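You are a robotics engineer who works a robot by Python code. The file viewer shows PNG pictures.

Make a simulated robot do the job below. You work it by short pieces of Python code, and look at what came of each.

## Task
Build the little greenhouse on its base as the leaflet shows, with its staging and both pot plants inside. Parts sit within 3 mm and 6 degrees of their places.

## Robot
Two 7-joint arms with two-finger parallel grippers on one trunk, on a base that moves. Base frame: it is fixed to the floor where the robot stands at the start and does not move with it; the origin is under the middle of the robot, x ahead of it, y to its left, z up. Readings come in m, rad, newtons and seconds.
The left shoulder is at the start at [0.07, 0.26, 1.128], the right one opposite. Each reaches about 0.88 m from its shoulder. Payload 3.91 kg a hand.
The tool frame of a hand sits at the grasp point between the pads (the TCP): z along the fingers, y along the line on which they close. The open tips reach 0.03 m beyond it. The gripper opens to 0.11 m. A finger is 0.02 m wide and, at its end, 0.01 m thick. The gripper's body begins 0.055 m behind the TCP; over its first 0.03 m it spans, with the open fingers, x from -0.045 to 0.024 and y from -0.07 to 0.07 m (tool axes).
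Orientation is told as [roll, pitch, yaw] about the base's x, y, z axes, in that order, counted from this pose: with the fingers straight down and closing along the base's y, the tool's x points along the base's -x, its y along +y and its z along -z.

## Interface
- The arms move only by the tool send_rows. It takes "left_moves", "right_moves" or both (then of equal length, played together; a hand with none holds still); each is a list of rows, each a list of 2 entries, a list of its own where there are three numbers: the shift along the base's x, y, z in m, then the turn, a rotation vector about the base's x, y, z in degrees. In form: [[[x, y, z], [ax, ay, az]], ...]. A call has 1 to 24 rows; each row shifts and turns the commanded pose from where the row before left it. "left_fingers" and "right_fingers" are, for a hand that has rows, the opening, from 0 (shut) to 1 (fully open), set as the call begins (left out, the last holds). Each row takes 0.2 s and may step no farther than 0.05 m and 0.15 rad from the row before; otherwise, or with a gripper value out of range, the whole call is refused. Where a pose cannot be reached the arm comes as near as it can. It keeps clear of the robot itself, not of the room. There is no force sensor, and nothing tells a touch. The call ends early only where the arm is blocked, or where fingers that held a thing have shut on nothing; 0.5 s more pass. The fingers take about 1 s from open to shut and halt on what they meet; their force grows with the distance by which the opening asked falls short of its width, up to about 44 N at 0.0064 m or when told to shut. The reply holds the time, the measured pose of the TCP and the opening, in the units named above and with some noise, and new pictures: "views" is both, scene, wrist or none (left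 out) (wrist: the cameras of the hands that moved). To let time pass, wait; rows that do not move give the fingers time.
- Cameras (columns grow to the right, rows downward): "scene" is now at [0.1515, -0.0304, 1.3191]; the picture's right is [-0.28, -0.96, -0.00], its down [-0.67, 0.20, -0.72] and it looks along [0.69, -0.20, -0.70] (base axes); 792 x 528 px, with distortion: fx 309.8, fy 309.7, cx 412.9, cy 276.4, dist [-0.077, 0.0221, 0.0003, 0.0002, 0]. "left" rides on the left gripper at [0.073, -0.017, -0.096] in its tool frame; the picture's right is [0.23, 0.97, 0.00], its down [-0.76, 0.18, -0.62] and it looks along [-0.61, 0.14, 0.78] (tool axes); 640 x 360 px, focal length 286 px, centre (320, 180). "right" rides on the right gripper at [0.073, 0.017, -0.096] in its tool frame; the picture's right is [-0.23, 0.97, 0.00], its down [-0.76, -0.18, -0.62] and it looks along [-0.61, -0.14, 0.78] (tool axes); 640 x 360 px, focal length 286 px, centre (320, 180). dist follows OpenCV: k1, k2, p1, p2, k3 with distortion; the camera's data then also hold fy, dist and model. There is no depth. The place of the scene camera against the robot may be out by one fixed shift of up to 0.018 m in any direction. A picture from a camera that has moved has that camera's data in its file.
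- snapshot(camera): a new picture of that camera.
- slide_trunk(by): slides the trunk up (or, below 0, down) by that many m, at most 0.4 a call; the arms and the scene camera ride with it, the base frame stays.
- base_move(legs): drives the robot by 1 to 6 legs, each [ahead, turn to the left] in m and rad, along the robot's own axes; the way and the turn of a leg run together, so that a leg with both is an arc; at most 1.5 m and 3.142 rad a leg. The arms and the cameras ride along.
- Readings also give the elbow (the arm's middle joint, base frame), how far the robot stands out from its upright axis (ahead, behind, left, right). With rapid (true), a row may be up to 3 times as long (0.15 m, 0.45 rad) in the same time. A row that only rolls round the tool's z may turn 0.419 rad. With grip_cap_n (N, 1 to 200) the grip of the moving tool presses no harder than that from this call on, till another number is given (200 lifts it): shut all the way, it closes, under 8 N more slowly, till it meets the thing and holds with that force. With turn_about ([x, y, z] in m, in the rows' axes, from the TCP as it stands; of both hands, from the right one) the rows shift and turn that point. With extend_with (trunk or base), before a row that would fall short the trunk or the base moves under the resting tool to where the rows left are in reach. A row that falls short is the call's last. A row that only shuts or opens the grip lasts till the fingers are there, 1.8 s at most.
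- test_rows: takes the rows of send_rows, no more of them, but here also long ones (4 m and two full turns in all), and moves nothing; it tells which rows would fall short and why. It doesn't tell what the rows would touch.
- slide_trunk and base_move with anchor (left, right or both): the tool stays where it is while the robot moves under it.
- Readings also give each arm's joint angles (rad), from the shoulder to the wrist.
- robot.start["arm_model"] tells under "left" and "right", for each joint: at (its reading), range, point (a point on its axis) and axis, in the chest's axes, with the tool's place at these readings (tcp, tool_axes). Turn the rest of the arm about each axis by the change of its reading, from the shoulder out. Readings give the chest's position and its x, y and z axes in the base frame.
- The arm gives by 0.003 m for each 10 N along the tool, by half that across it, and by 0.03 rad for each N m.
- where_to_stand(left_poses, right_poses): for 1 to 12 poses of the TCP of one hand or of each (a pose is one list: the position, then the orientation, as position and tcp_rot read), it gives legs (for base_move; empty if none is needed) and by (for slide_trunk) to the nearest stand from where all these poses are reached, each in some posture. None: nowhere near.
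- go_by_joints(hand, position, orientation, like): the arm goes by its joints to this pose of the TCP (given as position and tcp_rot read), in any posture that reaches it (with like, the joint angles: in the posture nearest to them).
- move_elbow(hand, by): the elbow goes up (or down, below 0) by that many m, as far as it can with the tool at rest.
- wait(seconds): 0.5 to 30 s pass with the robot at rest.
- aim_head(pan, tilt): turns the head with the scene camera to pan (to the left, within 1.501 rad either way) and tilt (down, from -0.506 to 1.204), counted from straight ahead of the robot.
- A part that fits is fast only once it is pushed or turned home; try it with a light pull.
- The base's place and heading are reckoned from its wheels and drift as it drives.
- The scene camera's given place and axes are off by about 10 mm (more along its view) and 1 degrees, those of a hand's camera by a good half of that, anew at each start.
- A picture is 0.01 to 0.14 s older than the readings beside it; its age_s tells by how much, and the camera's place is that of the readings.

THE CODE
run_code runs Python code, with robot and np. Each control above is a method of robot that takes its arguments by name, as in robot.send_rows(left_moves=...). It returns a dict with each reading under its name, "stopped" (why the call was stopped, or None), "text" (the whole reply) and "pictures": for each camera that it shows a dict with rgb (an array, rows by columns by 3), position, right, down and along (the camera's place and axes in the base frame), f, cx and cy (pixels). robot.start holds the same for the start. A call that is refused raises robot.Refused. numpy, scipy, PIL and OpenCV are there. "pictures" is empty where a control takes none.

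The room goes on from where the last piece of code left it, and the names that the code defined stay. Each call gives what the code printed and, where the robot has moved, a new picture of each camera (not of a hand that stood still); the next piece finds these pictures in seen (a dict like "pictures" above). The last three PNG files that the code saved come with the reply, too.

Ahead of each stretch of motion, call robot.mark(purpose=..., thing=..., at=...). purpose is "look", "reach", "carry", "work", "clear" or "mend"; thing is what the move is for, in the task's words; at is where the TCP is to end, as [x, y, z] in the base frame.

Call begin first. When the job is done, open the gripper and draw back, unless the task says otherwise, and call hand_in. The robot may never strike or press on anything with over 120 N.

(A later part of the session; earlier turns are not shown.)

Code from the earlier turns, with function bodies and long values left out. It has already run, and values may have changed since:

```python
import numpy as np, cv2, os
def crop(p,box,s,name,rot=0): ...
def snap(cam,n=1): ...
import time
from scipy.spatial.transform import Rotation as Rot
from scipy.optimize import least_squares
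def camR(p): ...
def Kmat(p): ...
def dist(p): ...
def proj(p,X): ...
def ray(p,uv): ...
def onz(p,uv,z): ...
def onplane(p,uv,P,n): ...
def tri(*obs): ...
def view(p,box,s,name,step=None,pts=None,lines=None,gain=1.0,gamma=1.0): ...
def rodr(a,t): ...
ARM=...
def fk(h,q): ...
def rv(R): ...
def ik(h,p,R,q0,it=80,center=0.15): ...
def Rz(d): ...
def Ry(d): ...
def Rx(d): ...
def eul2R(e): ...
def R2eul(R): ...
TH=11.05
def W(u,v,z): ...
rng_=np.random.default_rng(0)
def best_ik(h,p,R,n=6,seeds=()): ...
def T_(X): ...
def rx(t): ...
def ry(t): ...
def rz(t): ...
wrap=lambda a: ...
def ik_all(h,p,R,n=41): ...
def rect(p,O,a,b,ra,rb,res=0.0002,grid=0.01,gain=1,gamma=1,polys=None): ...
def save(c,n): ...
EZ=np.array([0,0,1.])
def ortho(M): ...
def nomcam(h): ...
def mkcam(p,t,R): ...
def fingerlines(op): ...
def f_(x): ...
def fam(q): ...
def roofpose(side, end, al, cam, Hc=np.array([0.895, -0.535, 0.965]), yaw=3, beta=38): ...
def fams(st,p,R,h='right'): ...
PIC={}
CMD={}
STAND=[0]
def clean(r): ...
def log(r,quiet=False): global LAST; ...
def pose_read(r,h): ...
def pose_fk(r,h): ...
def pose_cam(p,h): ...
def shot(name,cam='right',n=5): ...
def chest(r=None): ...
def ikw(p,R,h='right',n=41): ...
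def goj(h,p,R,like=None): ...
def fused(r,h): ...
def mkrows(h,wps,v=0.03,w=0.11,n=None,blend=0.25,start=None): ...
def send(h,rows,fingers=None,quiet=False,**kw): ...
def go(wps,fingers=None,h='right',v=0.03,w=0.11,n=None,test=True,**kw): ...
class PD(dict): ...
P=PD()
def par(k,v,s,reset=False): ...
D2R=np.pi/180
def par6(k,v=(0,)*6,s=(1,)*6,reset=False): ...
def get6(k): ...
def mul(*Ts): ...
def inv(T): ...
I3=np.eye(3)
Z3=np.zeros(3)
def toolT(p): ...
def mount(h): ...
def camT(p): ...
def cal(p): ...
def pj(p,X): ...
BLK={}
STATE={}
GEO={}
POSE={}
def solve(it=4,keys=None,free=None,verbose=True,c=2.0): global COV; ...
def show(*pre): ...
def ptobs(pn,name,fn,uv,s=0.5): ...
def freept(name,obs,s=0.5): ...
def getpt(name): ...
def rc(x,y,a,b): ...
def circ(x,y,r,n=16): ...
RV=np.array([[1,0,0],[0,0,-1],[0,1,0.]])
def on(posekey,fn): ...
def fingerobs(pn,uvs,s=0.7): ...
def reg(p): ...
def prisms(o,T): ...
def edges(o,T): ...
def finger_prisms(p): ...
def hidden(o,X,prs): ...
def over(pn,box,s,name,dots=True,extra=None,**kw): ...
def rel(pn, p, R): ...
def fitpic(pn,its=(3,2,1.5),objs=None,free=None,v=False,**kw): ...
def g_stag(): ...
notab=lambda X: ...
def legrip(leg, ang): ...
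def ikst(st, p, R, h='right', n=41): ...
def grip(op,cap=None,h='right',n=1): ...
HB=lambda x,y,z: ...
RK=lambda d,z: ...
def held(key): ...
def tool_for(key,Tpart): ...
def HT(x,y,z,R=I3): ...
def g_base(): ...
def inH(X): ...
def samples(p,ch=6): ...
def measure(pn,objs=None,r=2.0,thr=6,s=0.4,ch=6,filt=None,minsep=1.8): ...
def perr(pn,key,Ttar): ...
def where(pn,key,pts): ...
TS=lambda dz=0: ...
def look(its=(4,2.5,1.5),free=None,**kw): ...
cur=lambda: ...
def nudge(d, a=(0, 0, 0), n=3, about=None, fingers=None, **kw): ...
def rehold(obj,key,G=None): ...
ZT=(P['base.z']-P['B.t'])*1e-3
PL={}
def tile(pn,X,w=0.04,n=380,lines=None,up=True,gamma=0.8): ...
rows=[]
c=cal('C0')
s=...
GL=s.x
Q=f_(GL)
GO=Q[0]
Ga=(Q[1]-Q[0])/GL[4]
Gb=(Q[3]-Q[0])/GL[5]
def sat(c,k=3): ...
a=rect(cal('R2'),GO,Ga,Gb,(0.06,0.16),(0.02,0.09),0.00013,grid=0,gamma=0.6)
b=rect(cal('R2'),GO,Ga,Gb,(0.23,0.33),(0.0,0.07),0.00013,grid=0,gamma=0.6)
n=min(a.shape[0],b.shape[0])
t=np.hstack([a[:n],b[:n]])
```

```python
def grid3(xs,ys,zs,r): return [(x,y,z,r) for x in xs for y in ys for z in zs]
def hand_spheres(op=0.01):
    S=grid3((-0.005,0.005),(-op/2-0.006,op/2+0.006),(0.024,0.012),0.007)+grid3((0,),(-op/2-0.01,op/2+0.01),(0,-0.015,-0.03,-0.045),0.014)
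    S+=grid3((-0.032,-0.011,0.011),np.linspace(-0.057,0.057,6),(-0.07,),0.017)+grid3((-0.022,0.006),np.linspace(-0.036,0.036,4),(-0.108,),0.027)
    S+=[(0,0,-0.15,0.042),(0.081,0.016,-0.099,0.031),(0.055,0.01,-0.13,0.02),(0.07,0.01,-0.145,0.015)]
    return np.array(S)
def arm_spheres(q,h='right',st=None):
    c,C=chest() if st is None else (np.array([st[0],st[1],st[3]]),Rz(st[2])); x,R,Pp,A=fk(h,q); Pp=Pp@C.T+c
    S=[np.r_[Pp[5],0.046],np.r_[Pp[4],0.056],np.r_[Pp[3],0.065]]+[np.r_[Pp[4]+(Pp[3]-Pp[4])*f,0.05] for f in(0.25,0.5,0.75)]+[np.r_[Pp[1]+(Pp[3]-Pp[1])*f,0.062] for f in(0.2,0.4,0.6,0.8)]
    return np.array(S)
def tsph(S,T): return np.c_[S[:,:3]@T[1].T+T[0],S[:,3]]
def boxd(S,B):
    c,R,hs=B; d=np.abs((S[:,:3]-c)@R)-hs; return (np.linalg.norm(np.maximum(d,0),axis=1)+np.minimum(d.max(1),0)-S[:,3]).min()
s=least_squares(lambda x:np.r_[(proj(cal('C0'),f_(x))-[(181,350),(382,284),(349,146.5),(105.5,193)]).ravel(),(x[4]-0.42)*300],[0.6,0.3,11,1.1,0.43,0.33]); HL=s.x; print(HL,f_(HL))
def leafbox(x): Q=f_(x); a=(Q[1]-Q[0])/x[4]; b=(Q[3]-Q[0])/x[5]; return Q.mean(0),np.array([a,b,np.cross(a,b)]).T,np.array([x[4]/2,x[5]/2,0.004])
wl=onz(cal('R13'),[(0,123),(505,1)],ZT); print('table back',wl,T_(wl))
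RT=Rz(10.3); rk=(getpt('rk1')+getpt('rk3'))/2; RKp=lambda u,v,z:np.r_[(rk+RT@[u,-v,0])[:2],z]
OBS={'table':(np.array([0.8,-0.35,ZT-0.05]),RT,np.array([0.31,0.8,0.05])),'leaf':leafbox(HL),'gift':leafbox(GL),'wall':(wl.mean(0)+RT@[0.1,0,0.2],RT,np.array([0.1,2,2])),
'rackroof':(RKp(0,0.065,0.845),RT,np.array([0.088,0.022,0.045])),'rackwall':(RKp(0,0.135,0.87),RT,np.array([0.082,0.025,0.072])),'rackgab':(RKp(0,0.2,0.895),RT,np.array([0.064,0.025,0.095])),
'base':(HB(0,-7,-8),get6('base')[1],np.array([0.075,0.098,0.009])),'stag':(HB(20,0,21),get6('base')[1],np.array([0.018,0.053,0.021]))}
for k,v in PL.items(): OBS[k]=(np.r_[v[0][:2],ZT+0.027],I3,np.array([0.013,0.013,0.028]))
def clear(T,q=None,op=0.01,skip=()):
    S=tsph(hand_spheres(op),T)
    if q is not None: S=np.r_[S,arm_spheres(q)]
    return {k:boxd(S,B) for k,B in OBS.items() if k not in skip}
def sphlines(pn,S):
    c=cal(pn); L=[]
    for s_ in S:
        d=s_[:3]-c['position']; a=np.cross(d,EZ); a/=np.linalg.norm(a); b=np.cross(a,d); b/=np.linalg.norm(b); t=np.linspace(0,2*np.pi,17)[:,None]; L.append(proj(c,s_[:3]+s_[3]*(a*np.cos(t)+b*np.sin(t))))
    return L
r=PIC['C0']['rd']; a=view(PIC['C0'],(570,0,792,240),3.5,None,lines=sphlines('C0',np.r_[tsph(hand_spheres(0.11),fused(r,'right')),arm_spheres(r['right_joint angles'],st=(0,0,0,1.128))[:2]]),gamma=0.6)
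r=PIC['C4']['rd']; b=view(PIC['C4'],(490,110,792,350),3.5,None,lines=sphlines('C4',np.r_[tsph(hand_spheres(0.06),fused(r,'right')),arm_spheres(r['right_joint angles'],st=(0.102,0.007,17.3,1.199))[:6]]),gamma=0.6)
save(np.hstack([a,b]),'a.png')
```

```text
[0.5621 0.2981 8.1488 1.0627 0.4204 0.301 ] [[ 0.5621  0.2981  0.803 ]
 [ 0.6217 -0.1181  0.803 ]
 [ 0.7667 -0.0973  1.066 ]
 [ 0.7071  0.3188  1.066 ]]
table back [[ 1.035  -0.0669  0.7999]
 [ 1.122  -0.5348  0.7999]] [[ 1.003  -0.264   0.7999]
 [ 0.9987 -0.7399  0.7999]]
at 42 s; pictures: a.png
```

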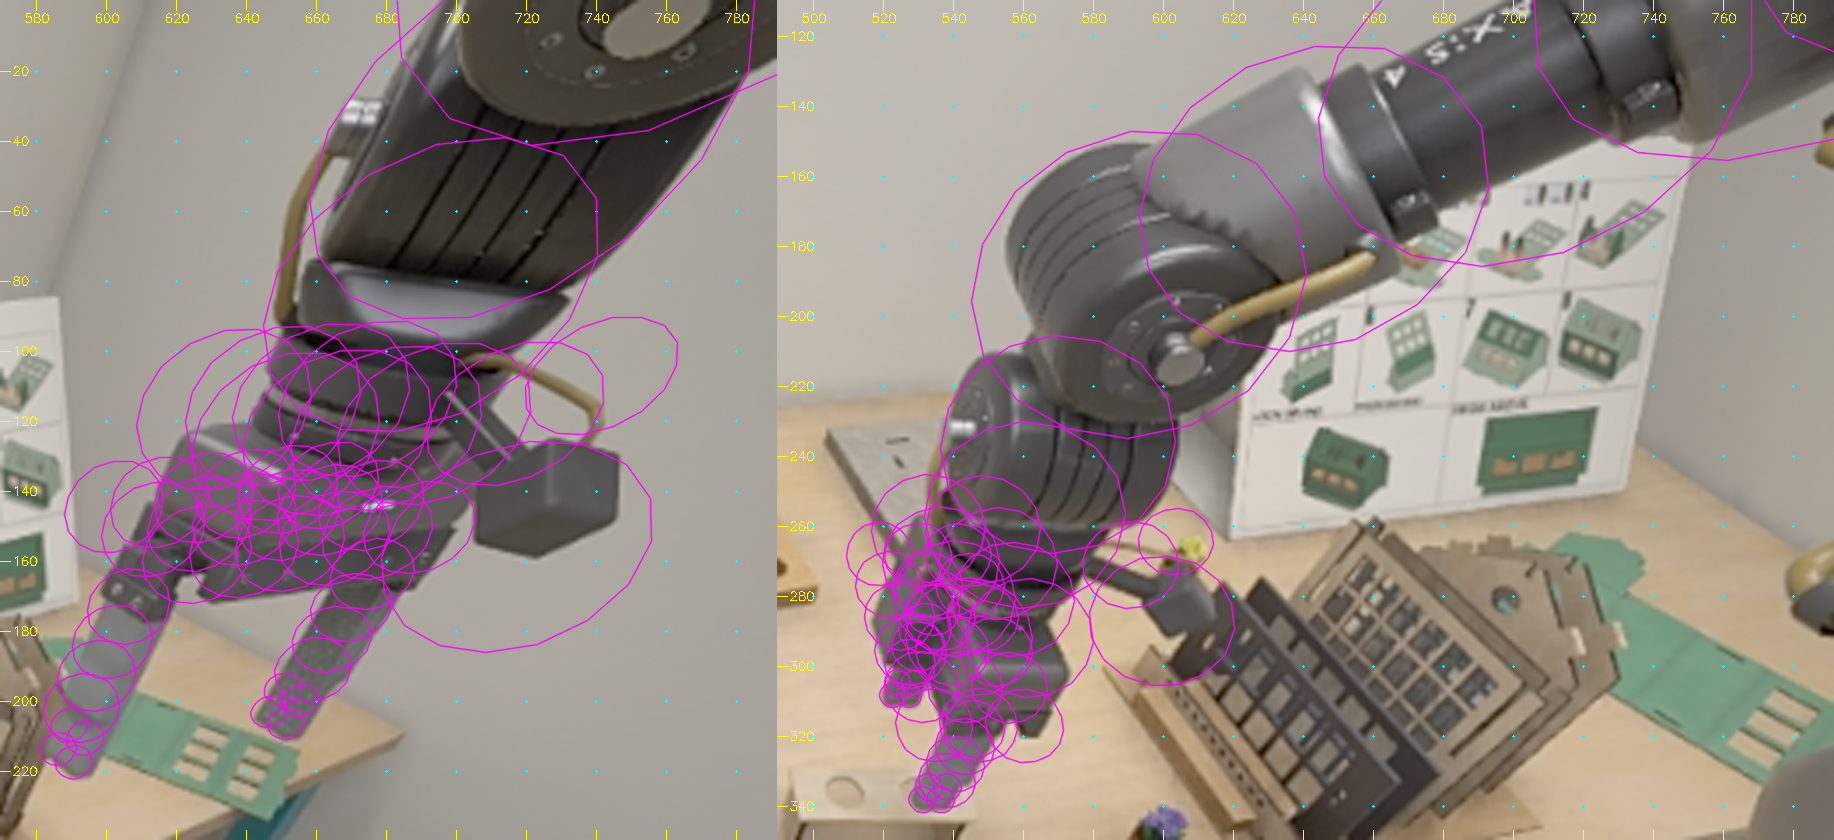

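```python
def viewq(T,X,a,b,op=0.02):
    t,R=mul(T,mount('right')); f=lambda X:(lambda Y:286*Y[:2]/max(Y[2],1e-3)+[320,180])((X-t)@R); u=f(X)
    if not(15<u[0]<625 and 10<u[1]<(235 if u[0]>320 else 280)) or (200<u[0]<420 and u[1]>105): return 0,u
    J=np.array([f(X+a*1e-3)-u,f(X+b*1e-3)-u]); return np.sqrt(abs(np.linalg.det(J))),u
c,C=chest(); lo,hi=ARM['right']['rng'].T
X1=GO+Ga*0.12+Gb*0.055; X2=GO+Ga*0.09+Gb*0.063; X3=GO+Ga*0.28+Gb*0.043; X4=GO+Ga*0.34+Gb*0.043
def score(q):
    mg=min((q-lo).min(),(hi-q).min())
    if mg<0.25 or q[1]<1.85 or q[3]<0.7: return -1
    x,R,_,_=fk('right',q); T=(C@x+c,C@R); v=min(viewq(T,X1,Ga,Gb)[0],1.2*viewq(T,X2,Ga,Gb)[0])
    if v<=0: return -1
    cl=min(clear(T,q,0.02).values())
    return v+0.7*viewq(T,X3,Ga,Gb)[0]+0.5*viewq(T,X4,Ga,Gb)[0]-200*max(0,0.035-cl)-0.35*np.linalg.norm(rv(T[1]@CMD['right'][1].T))
t=time.time(); res=[]
for k in range(14):
    q=np.array([0.9,1.95,-1.7,1.1,0,0.3,0])+rng_.normal(size=7)*[0.3,0.05,0.4,0.2,0.4,0.5,1.3]; s0=score(q)
    for i in range(1300):
        q2=q+rng_.normal(size=7)*(0.3 if s0<0 else rng_.choice([0.1,0.03,0.012]))*[1,0.4,1,0.6,1.5,1.5,2]; s2=score(q2)
        if s2>s0: q,s0=q2,s2
    res.append((s0,q))
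res.sort(key=lambda x:-x[0]); print(time.time()-t)
for s0,q in res[:6]:
    x,R,_,_=fk('right',q); T=(C@x+c,C@R); print(round(s0,2),q.round(2),T_(T[0]),'z',T_(T[1][:,2]),'x',T_(T[1][:,0]),[(round(v,2),u.round(0)) for v,u in [viewq(T,X,Ga,Gb) for X in(X1,X3,X4)]],np.degrees(np.linalg.norm(rv(T[1]@CMD['right'][1].T))))
```

```text
8.996613264083862
2.61 [ 0.79  1.95 -2.29  0.88  0.2   0.25 -1.29] [ 0.671  -0.9254  0.9762] z [ 0.4215 -0.5353 -0.732 ] x [0.9042 0.1862 0.3845] [(np.float64(1.74), array([90., 19.])), (np.float64(1.0), array([312.,  17.])), (np.float64(0.87), array([366.,  13.]))] 43.06648336450465
2.59 [ 1.22  1.95 -2.05  0.84 -0.23  0.13  1.57] [ 0.7361 -0.9156  0.9691] z [ 0.4837 -0.5756 -0.6594] x [-0.8254 -0.0494 -0.5624] [(np.float64(2.31), array([537.,  23.])), (np.float64(1.2), array([294.,  10.])), (np.float64(0.98), array([243.,  13.]))] 171.83952886456368
2.38 [ 0.51  1.87 -2.02  0.95  0.08  0.    1.99] [ 0.7265 -0.9162  0.9733] z [ 0.406 -0.661 -0.631] x [-0.8918 -0.1357 -0.4316] [(np.float64(2.11), array([557.,  80.])), (np.float64(1.13), array([334.,  23.])), (np.float64(0.94), array([284.,  16.]))] 163.4545299086495
2.27 [ 0.11  1.85 -1.81  0.87  0.03  0.29 -1.2 ] [ 0.7117 -0.912   0.9845] z [ 0.2145 -0.6034 -0.768 ] x [0.9748 0.1815 0.1297] [(np.float64(1.65), array([93., 26.])), (np.float64(0.86), array([316.,  18.])), (np.float64(0.73), array([366.,  13.]))] 56.15868415321982
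2.13 [ 0.14  1.96 -2.05  1.15  0.18 -0.09 -0.39] [ 0.637  -0.9269  1.011 ] z [ 0.2486 -0.7358 -0.6299] x [ 0.711  -0.3031  0.6346] [(np.float64(1.37), array([ 62., 165.])), (np.float64(0.96), array([206.,  48.])), (np.float64(0.87), array([244.,  11.]))] 55.80722713585432
2.08 [ 0.65  1.88 -1.69  0.74 -0.53  0.81 -1.75] [ 0.7238 -0.8261  0.9757] z [ 0.2495 -0.1183 -0.9611] x [0.9605 0.1568 0.2301] [(np.float64(1.15), array([351.,  21.])), (np.float64(0.99), array([551.,  17.])), (np.float64(0.97), array([623.,  11.]))] 39.845362254651135
at 42 s; pictures: none, as the robot has not moved
```

```python
def track(rows,h='right',q=None,st=None,start=None):
    p,R=start or CMD[h]; q=np.array(LAST[h+'_joint angles']) if q is None else q; out=[]
    for d,w in rows:
        p=p+d; R=Rot.from_rotvec(np.radians(w)).as_matrix()@R; s=ikw(p,R,h,61) if st is None else ikst(st,p,R,h,61)
        if s: q=min(s,key=lambda x:np.sum((x[1]-q)**2)-0.1*min(x[0],0.5))[1]
        out.append(((p,R),q,bool(s)))
    return out
def check(rows,op=0.01,skip=(),extra=None,**kw):
    m={}; S_=get6('st%d'%STAND[0]); tr=track(rows,**kw)
    for i,(T,q,ok) in enumerate(tr):
        T=mul(S_,T); cl=clear(T,q,op,skip)
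        if extra is not None: E=tsph(extra,T); cl={k:min(v,boxd(E,OBS[k])) for k,v in cl.items()}
        for k,v in cl.items():
            if k not in m or v<m[k][0]: m[k]=(v,i)
    print('rows',len(rows),{k:(round(v*1e3),i) for k,(v,i) in m.items() if v<0.06},'end q',tr[-1][1].round(2)); return min(v for v,i in m.values())
def trows(rows,h='right'):
    if len(rows)>24:
        k=int(np.ceil(len(rows)/24)); new=[]
        for i in range(0,len(rows),k):
            R=Rot.identity()
            for d,w in rows[i:i+k]: R=Rot.from_rotvec(np.radians(w))*R
            new.append([np.sum([d for d,w in rows[i:i+k]],0).tolist(),np.degrees(R.as_rotvec()).tolist()])
        rows=new
    t=robot.test_rows(**{h+'_moves':rows})['text']; ok='every row is in reach' in t
    if not ok: print(t)
    return ok
p,R=CMD['right']; Rb=get6('base')[1]
robot.mark(purpose='clear',thing='staging',at=(p+Rb@[-0.04,0,0.025]).round(3).tolist())
nudge([0,0,-1.0],n=2,fingers=0.02)
par6('stag2',s=(0.5,0.5,0.5,0.3,0.3,0.3)); POSE['stag2']=lambda p:mul(TS(),get6('stag2')); STATE['stag']='stag2'
pn=look(free=['stag2']); show('stag2')
go([(p+Rb@[-0.04,0,0.025],R)],v=0.009)
pn=look(free=['stag2']); show('stag2')
q=res[1][1]; x,Rv,_,_=fk('right',q); TV=(C@x+c,C@Rv); TV=mul(TV,mount('right'),(Z3,Rx(2.5)),inv(mount('right')))
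print([viewq(TV,X,Ga,Gb) for X in(X1,X2,X3,X4)])
p,R=CMD['right']; zmid=Rz(TH)@np.array([0.45,-0.25,-0.857]); 
def Rzx(z,x): z=np.array(z,float)/np.linalg.norm(z); x=np.array(x,float); x=x-(x@z)*z; x/=np.linalg.norm(x); return np.array([x,np.cross(z,x),z]).T
wps=[(W(0.81,-0.62,1.0),Rzx(W(0.6,-0.1,-0.75),W(0.7,-0.7,0.5))),(W(0.76,-0.78,1.05),Rzx(zmid,W(-0.4,-0.9,0))),rel(pn,*TV)]
rowsV,_=mkrows('right',wps,v=0.03,w=0.145); check(rowsV,0.02); print(trows(rowsV))
```

```text
t 43.5 R [ 0.9499 -0.4182  0.8489] [  -0.06   52.08 -169.19] op 0.0197 q [ 1.01  1.8  -2.16  1.51  0.43 -0.12 -1.25] chest [0.2102, 0.0225, 1.1999]
   meas-cmd mm [-1.2 -0.5  0.6] deg [-0.15  0.13 -0.19]
R21 {'base': (145, 165), 'stag': (242, 292)} {'base': 0.24, 'stag': 0.23}
   tool [ 0.952  -0.4169  0.8472] est-cmd [-0.63  0.06 -0.48] [ 0.05  0.23 -0.25]
stag2 .x=0.55(0.12) .y=0.36(0.12) .z=-0.35(0.13) .a=0.12(0.11) .b=-0.12(0.13) .c=-0.06(0.08)
t 45.3 R [ 0.9098 -0.4269  0.8748] [  -0.06   52.08 -169.08] op 0.0197 q [ 0.96  1.92 -2.13  1.66  0.44 -0.13 -1.32] chest [0.2102, 0.0225, 1.1999]
   meas-cmd mm [-2.1 -0.9  0.3] deg [-0.14  0.16 -0.11]
R22 {'base': (179, 198), 'stag': (173, 210)} {'base': 0.47, 'stag': 0.26}
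   tool [ 0.912  -0.4247  0.8737] est-cmd [-1.44 -0.15 -0.05] [-0.05  0.32 -0.14]
stag2 .x=0.58(0.14) .y=0.52(0.11) .z=-0.22(0.18) .a=0.04(0.13) .b=0.09(0.16) .c=0.08(0.11)
[(np.float64(2.234061348184851), array([532.5385,  38.5155])), (np.float64(2.582352130826178), array([605.0577,  55.9342])), (np.float64(1.1530909775860456), array([294.955,  26.556])), (np.float64(0.9477581972748583), array([244.4156,  29.5298]))]
rows 24 {'table': (57, 0), 'rackroof': (47, 0), 'rackwall': (51, 0), 'rackgab': (33, 21), 'base': (39, 0), 'stag': (26, 0), 'yellow': (29, 0)} end q [ 1.76  1.98 -1.79  0.65 -0.68 -0.08  0.88]
True
at 45 s; pictures: scene, right
```

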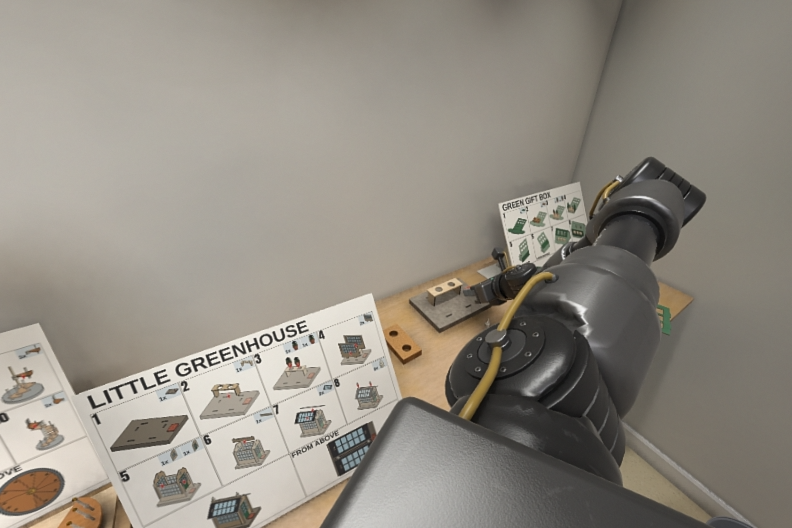

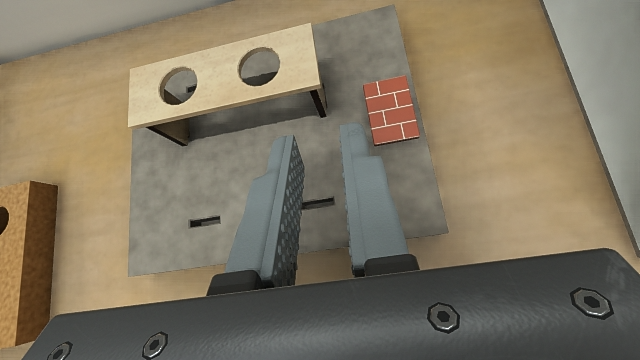

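```python
view(PIC['R11'],(365,45,640,245),5.5,'a.png',gamma=0.6)
view(PIC['R12'],(395,135,640,275),6,'b.png',gamma=0.6)
view(PIC['R2'],(0,0,250,140),6,'c.png',gamma=0.6);
```

```text
at 45 s; pictures: a.png, b.png, c.png
```

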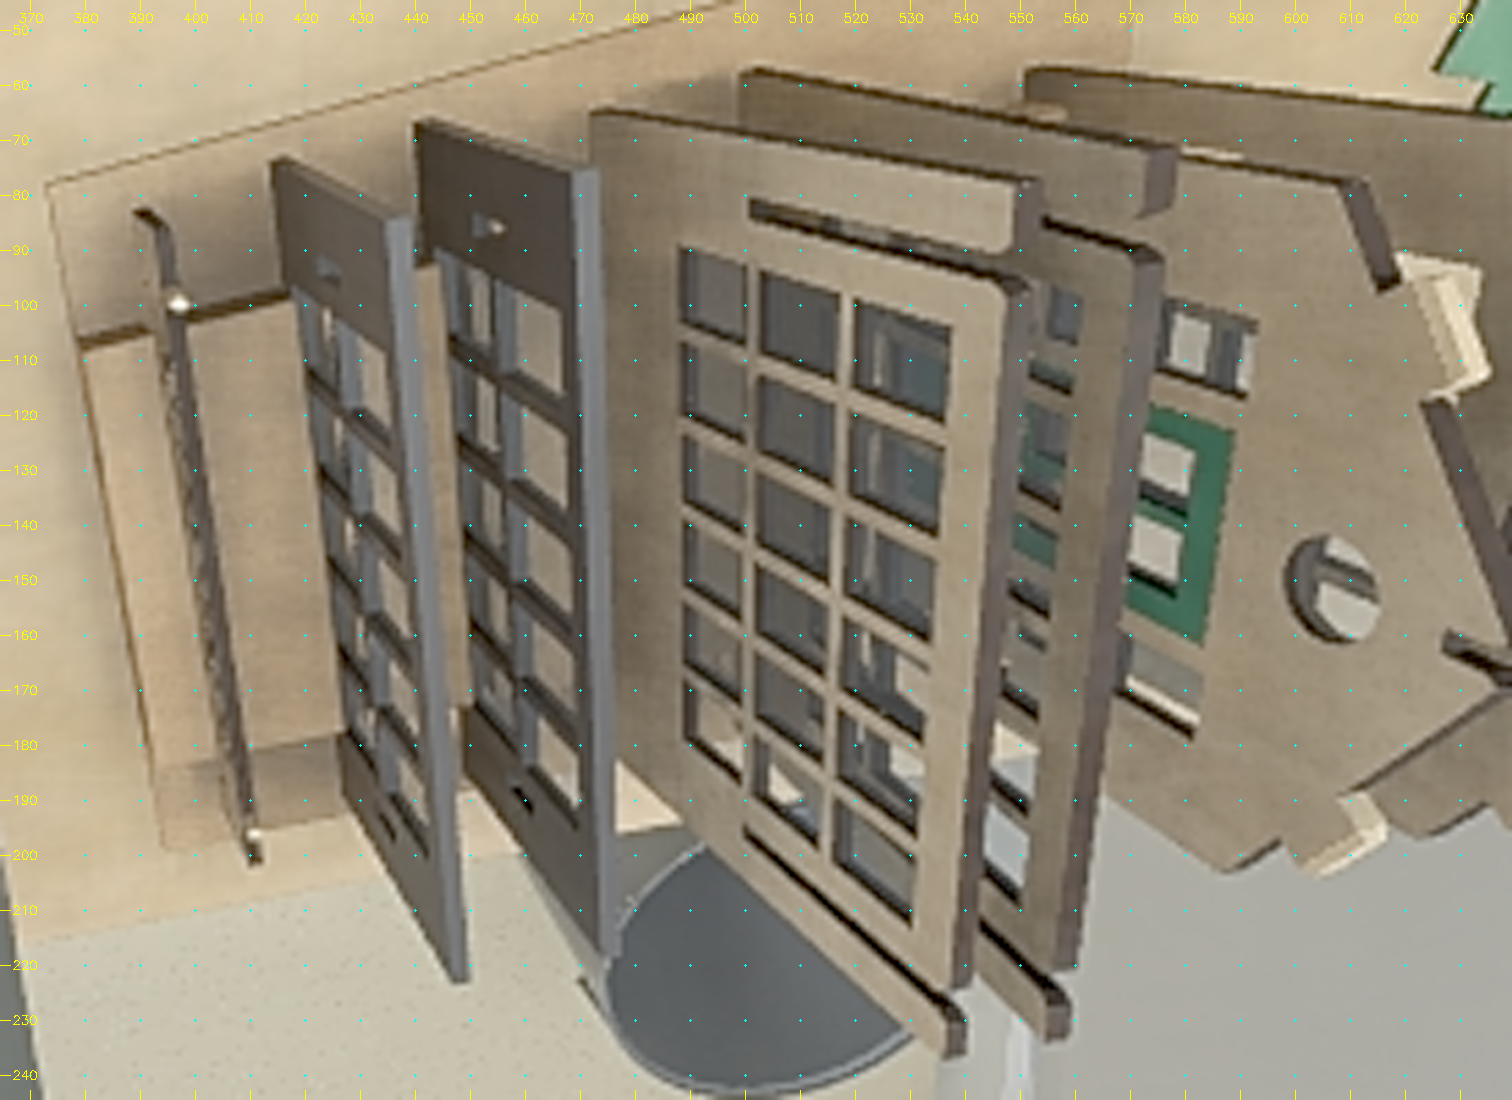

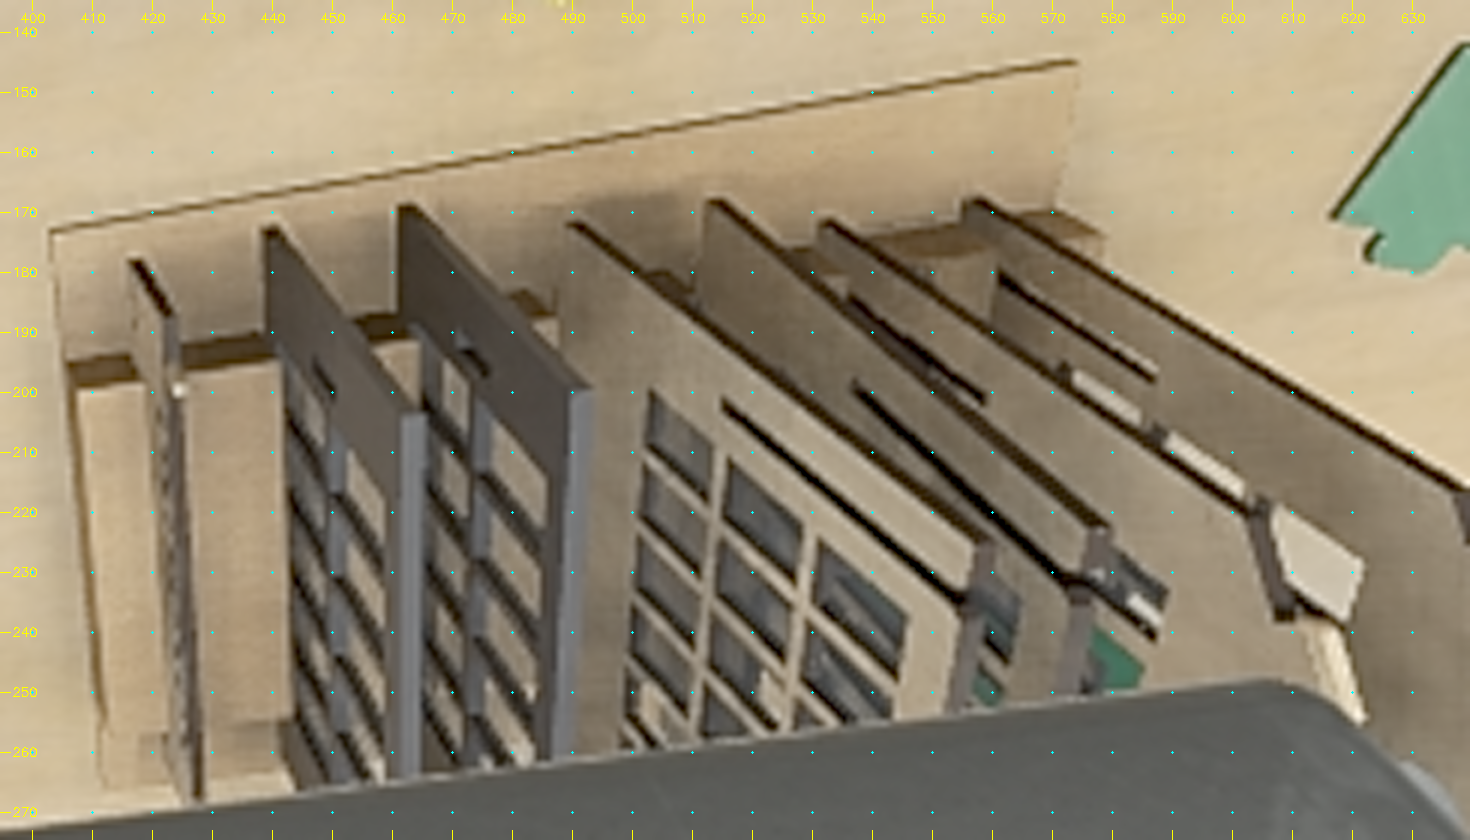

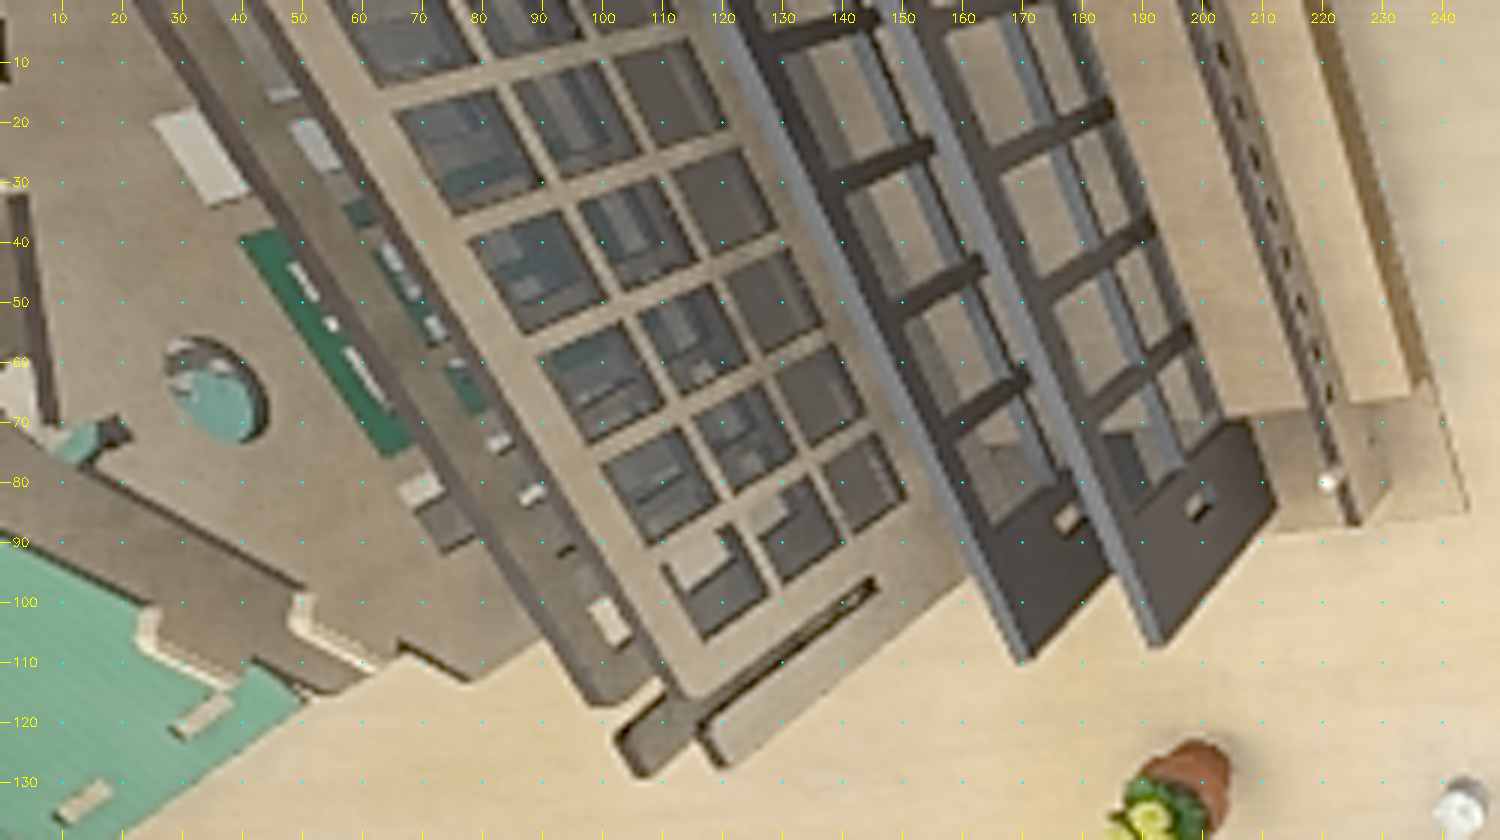

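```python
def PP(pre): return lambda k:P[pre+'.'+k]
for k,v,s in(('hl',80,4),('h',130,6),('gx',67,3),('sw',2.4,0.3),('sb',65,5),('cx',2,1),('cz',3,1.5),('px',19.5,1),('wx',8.2,0.7),('z0',48,5),('pz',29,2),('wz',13,1),('t',4,0.1),('tl',10,0.3),('th',8,0.5)): par('W.'+k,v,s)
def mirror(h): h=np.array(h,float); return np.r_[h,h[::-1]*[-1,1]]
def g_wall():
    g=PP('W'); tl,th,gx,sw,h=g('tl'),g('th'),g('gx'),g('sw'),g('h')
    half=[(36-tl,0),(36-tl,-th+3),(36-tl+1.2,-th),(36+tl-1.2,-th),(36+tl,-th+3),(36+tl,0),(g('hl'),0),(g('hl'),h),(gx+sw+g('cx'),h),(gx+sw,h-g('cz')),(gx+sw,g('sb')),(gx-sw,g('sb')),(gx-sw,h-g('cz')),(gx-sw-g('cx'),h)]
    px,pz,z0,wx,wz=g('px'),g('pz'),g('z0'),g('wx'),g('wz'); r0=rc(0,z0,wx,wz)
    return [([mirror(half)]+[r0+[(i-2.5)*px,j*pz] for i in range(6) for j in range(3)],g('t'),(Z3,RV))]
for k,v,s in(('hl',61,4),('ha',175,8),('be',35,5),('sw',2.4,0.3),('st',65,5),('cx',2,1),('cz',3,1.5),('nb',163,6),('nw',2.4,0.3),('ts',40,6),('tl',8,2),('th',7,2),('oz',145,8),('or',9,2),('t',4,0.1)): par('G.'+k,v,s)
def gslope(s,n=0):
    b=P['G.be']*D2R; return (s*np.cos(b)+n*np.sin(b),P['G.ha']-s*np.sin(b)+n*np.cos(b))
def g_gable():
    g=PP('G'); sw,ts,tl,th=g('sw'),g('ts'),g('tl'),g('th'); cb=np.cos(g('be')*D2R)
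    half=[(48-sw-g('cx'),0),(48-sw,g('cz')),(48-sw,g('st')),(48+sw,g('st')),(48+sw,g('cz')),(48+sw+g('cx'),0),(g('hl'),0),gslope(g('hl')/cb),gslope(ts+tl),gslope(ts+tl,th-3),gslope(ts+tl-1.2,th),gslope(ts-tl+1.2,th),gslope(ts-tl,th-3),gslope(ts-tl),gslope(g('nw')/cb),(g('nw'),g('nb'))]
    return [([mirror(half),circ(0,g('oz'),g('or'))],g('t'),(Z3,RV))]
for k,v,s in(('hl',85,4),('h',78,6),('sz',39,4),('sl',8.5,2),('sw',2.5,0.4),('px',24,2),('wx',10.5,1),('z0',23,4),('pz',33,3),('wz',15,1.5),('t',4,0.1)): par('O.'+k,v,s)
def g_roof():
    g=PP('O'); r0=rc(0,g('z0'),g('wx'),g('wz')); px,pz=g('px'),g('pz')
    return [([rc(0,g('h')/2,g('hl'),g('h')/2)]+[rc(s*P['W.gx'],g('sz'),g('sw'),g('sl')) for s in(-1,1)]+[r0+[(i-2)*px,j*pz] for i in range(5) for j in range(2)],g('t'),(Z3,RV))]
for k,v,s in(('hl',80,4),('h',28,5),('px',67,4),('ph',7,3),('pr',1.8,0.5),('t',4,0.1)): par('D.'+k,v,s)
def g_ridge():
    g=PP('D'); return [([rc(0,g('h')/2,g('hl'),g('h')/2)],g('t'),(Z3,RV))]
PAN=dict(ridge=(g_ridge,17,802),roof1=(g_roof,49,802),roof2=(g_roof,81,802),wall1=(g_wall,117,810),wall2=(g_wall,149,810),gab1=(g_gable,181,802),gab2=(g_gable,213,802))
for o,(g,d,z) in PAN.items():
    GEO[o]=g; X=RKp(0,d*1e-3,z*1e-3)*1e3; par6(o+'R',(X[0],X[1],X[2],0,0,10.5),(8,8,4,3,0.1,1.5)); POSE[o+'R']=lambda p,o=o:get6(o+'R'); STATE[o]=o+'R'
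    for p in PIC.values():
        if 'state' in p: p['state'][o]=o+'R'
par('K.t',1.5,0.7)
BLK[('c','rackz')]=lambda:np.array([P[o+'R.z']-(P['base.z']-P['B.t']+P['K.t']+(P['W.th'] if 'wall' in o else 0)) for o in PAN])/0.15
w=PP('W'); g_=PP('G'); o_=PP('O'); d_=PP('D')
WP=dict(fb=lambda:[w('hl'),2,0],nb=lambda:[-w('hl'),2,0],ft=lambda:[w('hl'),2,w('h')],nt=lambda:[-w('hl'),2,w('h')],fs=lambda:[w('gx'),2,w('sb')],ns=lambda:[-w('gx'),2,w('sb')],
 wfb=lambda:[2.5*w('px')+w('wx'),2,w('z0')-w('wz')],wnb=lambda:[-2.5*w('px')-w('wx'),2,w('z0')-w('wz')],wft=lambda:[2.5*w('px')+w('wx'),2,w('z0')+2*w('pz')+w('wz')],wnt=lambda:[-2.5*w('px')-w('wx'),2,w('z0')+2*w('pz')+w('wz')])
def g3(s,n=0,sg=1,y=2): a=gslope(s,n); return [sg*a[0],y,a[1]]
GP=dict(fb=lambda:[g_('hl'),2,0],nb=lambda:[-g_('hl'),2,0],fsh=lambda:g3(g_('hl')/np.cos(g_('be')*D2R)),nsh=lambda:g3(g_('hl')/np.cos(g_('be')*D2R),0,-1),nt=lambda:[0,2,g_('nb')],o=lambda:[0,2,g_('oz')],fs=lambda:[48,2,g_('st')],tlo=lambda:g3(g_('ts')+g_('tl')),tup=lambda:g3(g_('ts')-g_('tl')),ntlo=lambda:g3(g_('ts')+g_('tl'),0,-1),ntup=lambda:g3(g_('ts')-g_('tl'),0,-1))
OP=dict(fb=lambda:[o_('hl'),2,0],nb=lambda:[-o_('hl'),2,0],ft=lambda:[o_('hl'),2,o_('h')],nt=lambda:[-o_('hl'),2,o_('h')],fs=lambda:[w('gx'),2,o_('sz')],ns=lambda:[-w('gx'),2,o_('sz')])
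DP=dict(fb=lambda:[d_('hl'),2,0],nb=lambda:[-d_('hl'),2,0],ft=lambda:[d_('hl'),2,d_('h')],nt=lambda:[-d_('hl'),2,d_('h')],fp=lambda:[d_('px'),0,d_('h')+d_('ph')],np=lambda:[-d_('px'),0,d_('h')+d_('ph')])
MO={('wall1',0):(WP,{'R11':dict(fb=(471.5,65),ft=(549.5,77.7),nt=(536,237),fs=(500.5,82.3),ns=(499.5,195.7),wfb=(488,89),wft=(537.8,103.8),wnt=(530.4,213.3),wnb=(488.4,179)),'R12':dict(fb=(489,171.8),ft=(557.3,225),fs=(514.7,201.7),wfb=(503,199.6),wft=(546,238)),'R2':dict(ft=(121.3,128),fs=(145.8,96.5),wfb=(150.8,82.7),wft=(117,106.6)),'R0':dict(nb=(287.3,171.3),ns=(285.3,203.5),wnb=(291.2,197),wnt=(283,239))}),
('wall2',0):(WP,{'R11':dict(fb=(499,57.3),ft=(573.5,71.5),nt=(554.7,234)),'R12':dict(fb=(512.2,168),ft=(575.8,222.8),fs=(536.5,198.7)),'R2':dict(ft=(108,129.4)),'R0':dict(nb=(270.7,177.3))}),
('gab1',0):(GP,{'R11':dict(fsh=(607,78),nt=(626.8,161.2),nsh=(586.8,203),o=(606.8,151.8),tlo=(615,98),tup=(622.6,117.7),ntlo=(597.3,197),ntup=(607.5,189)),'R12':dict(fb=(531,171.6),fsh=(602.4,219.6),fs=(558.6,201.3)),'R2':dict(fsh=(78.2,113.5),nt=(20.8,70.5),o=(35.8,64.6),tlo=(66.8,106.2),tup=(50.6,97)),'R0':dict(nb=(260.5,186.5),o=(267,273.3))}),
('gab2',0):(GP,{'R12':dict(fb=(555,168.2),fsh=(636.7,217),fs=(587.5,197.3)),'R11':dict(fb=(551,57)),'R2':dict(fsh=(54.5,115.5),tup=(25,99.5)),'R0':dict(nb=(245.5,191.8),o=(248.5,278),nsh=(227,249))}),
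('roof1',0):(OP,{'R11':dict(fb=(413.5,73.7),ft=(434.3,85),nt=(447,223.3),nb=(426.3,189),fs=(424.3,93.7),ns=(434.8,194.8)),'R12':dict(fb=(438.2,172.5),ft=(461.6,203.7),fs=(448.7,197.3)),'R2':dict(fb=(212.6,84.2),ft=(193.7,107),fs=(199.8,83)),'R0':dict(nb=(323.2,151),nt=(323,187.3),ft=(363.3,258))}),
('roof2',0):(OP,{'R11':dict(fb=(439.7,67),ft=(468.5,76),nt=(473.3,219),fs=(453.3,85.8),ns=(459.5,189.7)),'R12':dict(fb=(461,168.6),ft=(489.7,200),fs=(473.3,194)),'R2':dict(ft=(171.5,109.7),fs=(178.4,85.4)),'R0':dict(nb=(304.5,157.7),nt=(301.7,193.8))}),
('ridge',0):(DP,{'R11':dict(fp=(397,99.5),np=(410.7,196.3),fb=(388.6,82.7),nt=(409.5,201.7)),'R12':dict(fp=(424.4,199.6),fb=(416,178),ft=(421.8,187.5)),'R2':dict(fp=(221,80),ft=(226.6,87),fb=(231.3,81)),'R0':dict(np=(345.8,167),nb=(342.3,145.6))})}
for (o,_),(F,obs) in MO.items():
    for pn,d in obs.items():
        for k,uv in d.items(): ptobs(pn,o+k,on(o+'R',F[k]),uv,0.7)
ptobs('R11','rk3',lambda p:getpt('rk3'),(372.7,78.3));ptobs('R12','rk3',lambda p:getpt('rk3'),(403,173.3));ptobs('R11','rk1',lambda p:getpt('rk1'),(394.2,199))
RP=['R0','R1','R2','R11','R12']; isr=lambda u:u[:2] in('W.','G.','O.','D.','K.') or u.split('.')[0][:-1] in PAN or u.startswith(('picR11','picR12'))
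solve(4,keys=lambda k:k[0] in RP+['c'],free=isr,c=10); show('W.','G.','O.','D.',*[o+'R' for o in PAN])
print({k:BLK[k]().round(1) for k in BLK if k[1]=='pt' and np.abs(BLK[k]()).max()>2})
over('R11',(365,45,640,245),5.5,'a.png',gamma=0.6); over('R2',(0,0,250,140),6,'b.png',gamma=0.6); over('R0',(210,115,400,300),6,'c.png',gamma=0.6);
```

```text
solve n 749 med 0.3 >3: 6 step 0.0
W. hl=77.52(0.29) h=127.91(0.73) gx=66.00(0.27) sw=2.40(0.00) sb=62.64(0.72) cx=2.00(0.00) cz=3.00(0.00) px=18.86(0.29) wx=8.07(0.67) z0=51.10(1.15) pz=27.12(0.93) wz=12.40(0.89) t=4.00(0.00) tl=10.00(0.00) th=8.94(0.45)
G. hl=60.87(0.29) ha=162.12(1.18) be=34.98(0.78) sw=2.40(0.00) st=59.01(0.80) cx=2.00(0.00) cz=3.00(0.00) nb=150.51(0.77) nw=2.40(0.00) ts=48.59(0.63) tl=8.74(0.27) th=7.00(0.00) oz=131.07(0.68) or=9.00(0.00) t=4.00(0.00)
O. hl=82.58(0.26) h=84.86(0.64) sz=42.17(0.75) sl=8.50(0.00) sw=2.50(0.00) px=24.00(0.00) wx=10.50(0.00) z0=23.00(0.00) pz=33.00(0.00) wz=15.00(0.00) t=4.00(0.00)
D. hl=79.78(0.46) h=28.52(1.18) px=65.81(0.48) ph=8.07(1.27) pr=1.80(0.00) t=4.00(0.00)
ridgeR .x=668.71(0.40) .y=-456.97(0.51) .z=802.71(0.44) .a=-0.56(0.98) .b=-0.01(0.10) .c=10.68(0.24)
roof1R .x=674.41(0.33) .y=-487.13(0.43) .z=802.69(0.44) .a=0.11(0.38) .b=0.03(0.09) .c=10.72(0.19)
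roof2R .x=680.19(0.35) .y=-517.80(0.52) .z=802.70(0.44) .a=-0.21(0.44) .b=0.03(0.10) .c=10.68(0.20)
wall1R .x=686.27(0.30) .y=-549.08(0.44) .z=811.71(0.56) .a=2.63(0.28) .b=0.08(0.09) .c=10.65(0.17)
wall2R .x=692.15(0.43) .y=-579.20(0.59) .z=811.67(0.56) .a=-3.44(0.30) .b=0.03(0.10) .c=10.74(0.24)
gab1R .x=697.59(0.34) .y=-609.25(0.71) .z=802.68(0.44) .a=-0.05(0.35) .b=0.01(0.10) .c=10.67(0.25)
gab2R .x=703.18(0.43) .y=-639.26(0.65) .z=802.71(0.44) .a=0.36(0.36) .b=0.00(0.10) .c=10.43(0.44)
{('R5', 'pt', 'sd'): array([-9.6, 20.3]), ('C0', 'pt', 'sfl'): array([-0.8, -2.1]), ('R12', 'pt', 'gab1fsh'): array([-0.4,  2.8])}
at 45 s; pictures: a.png, b.png, c.png
```

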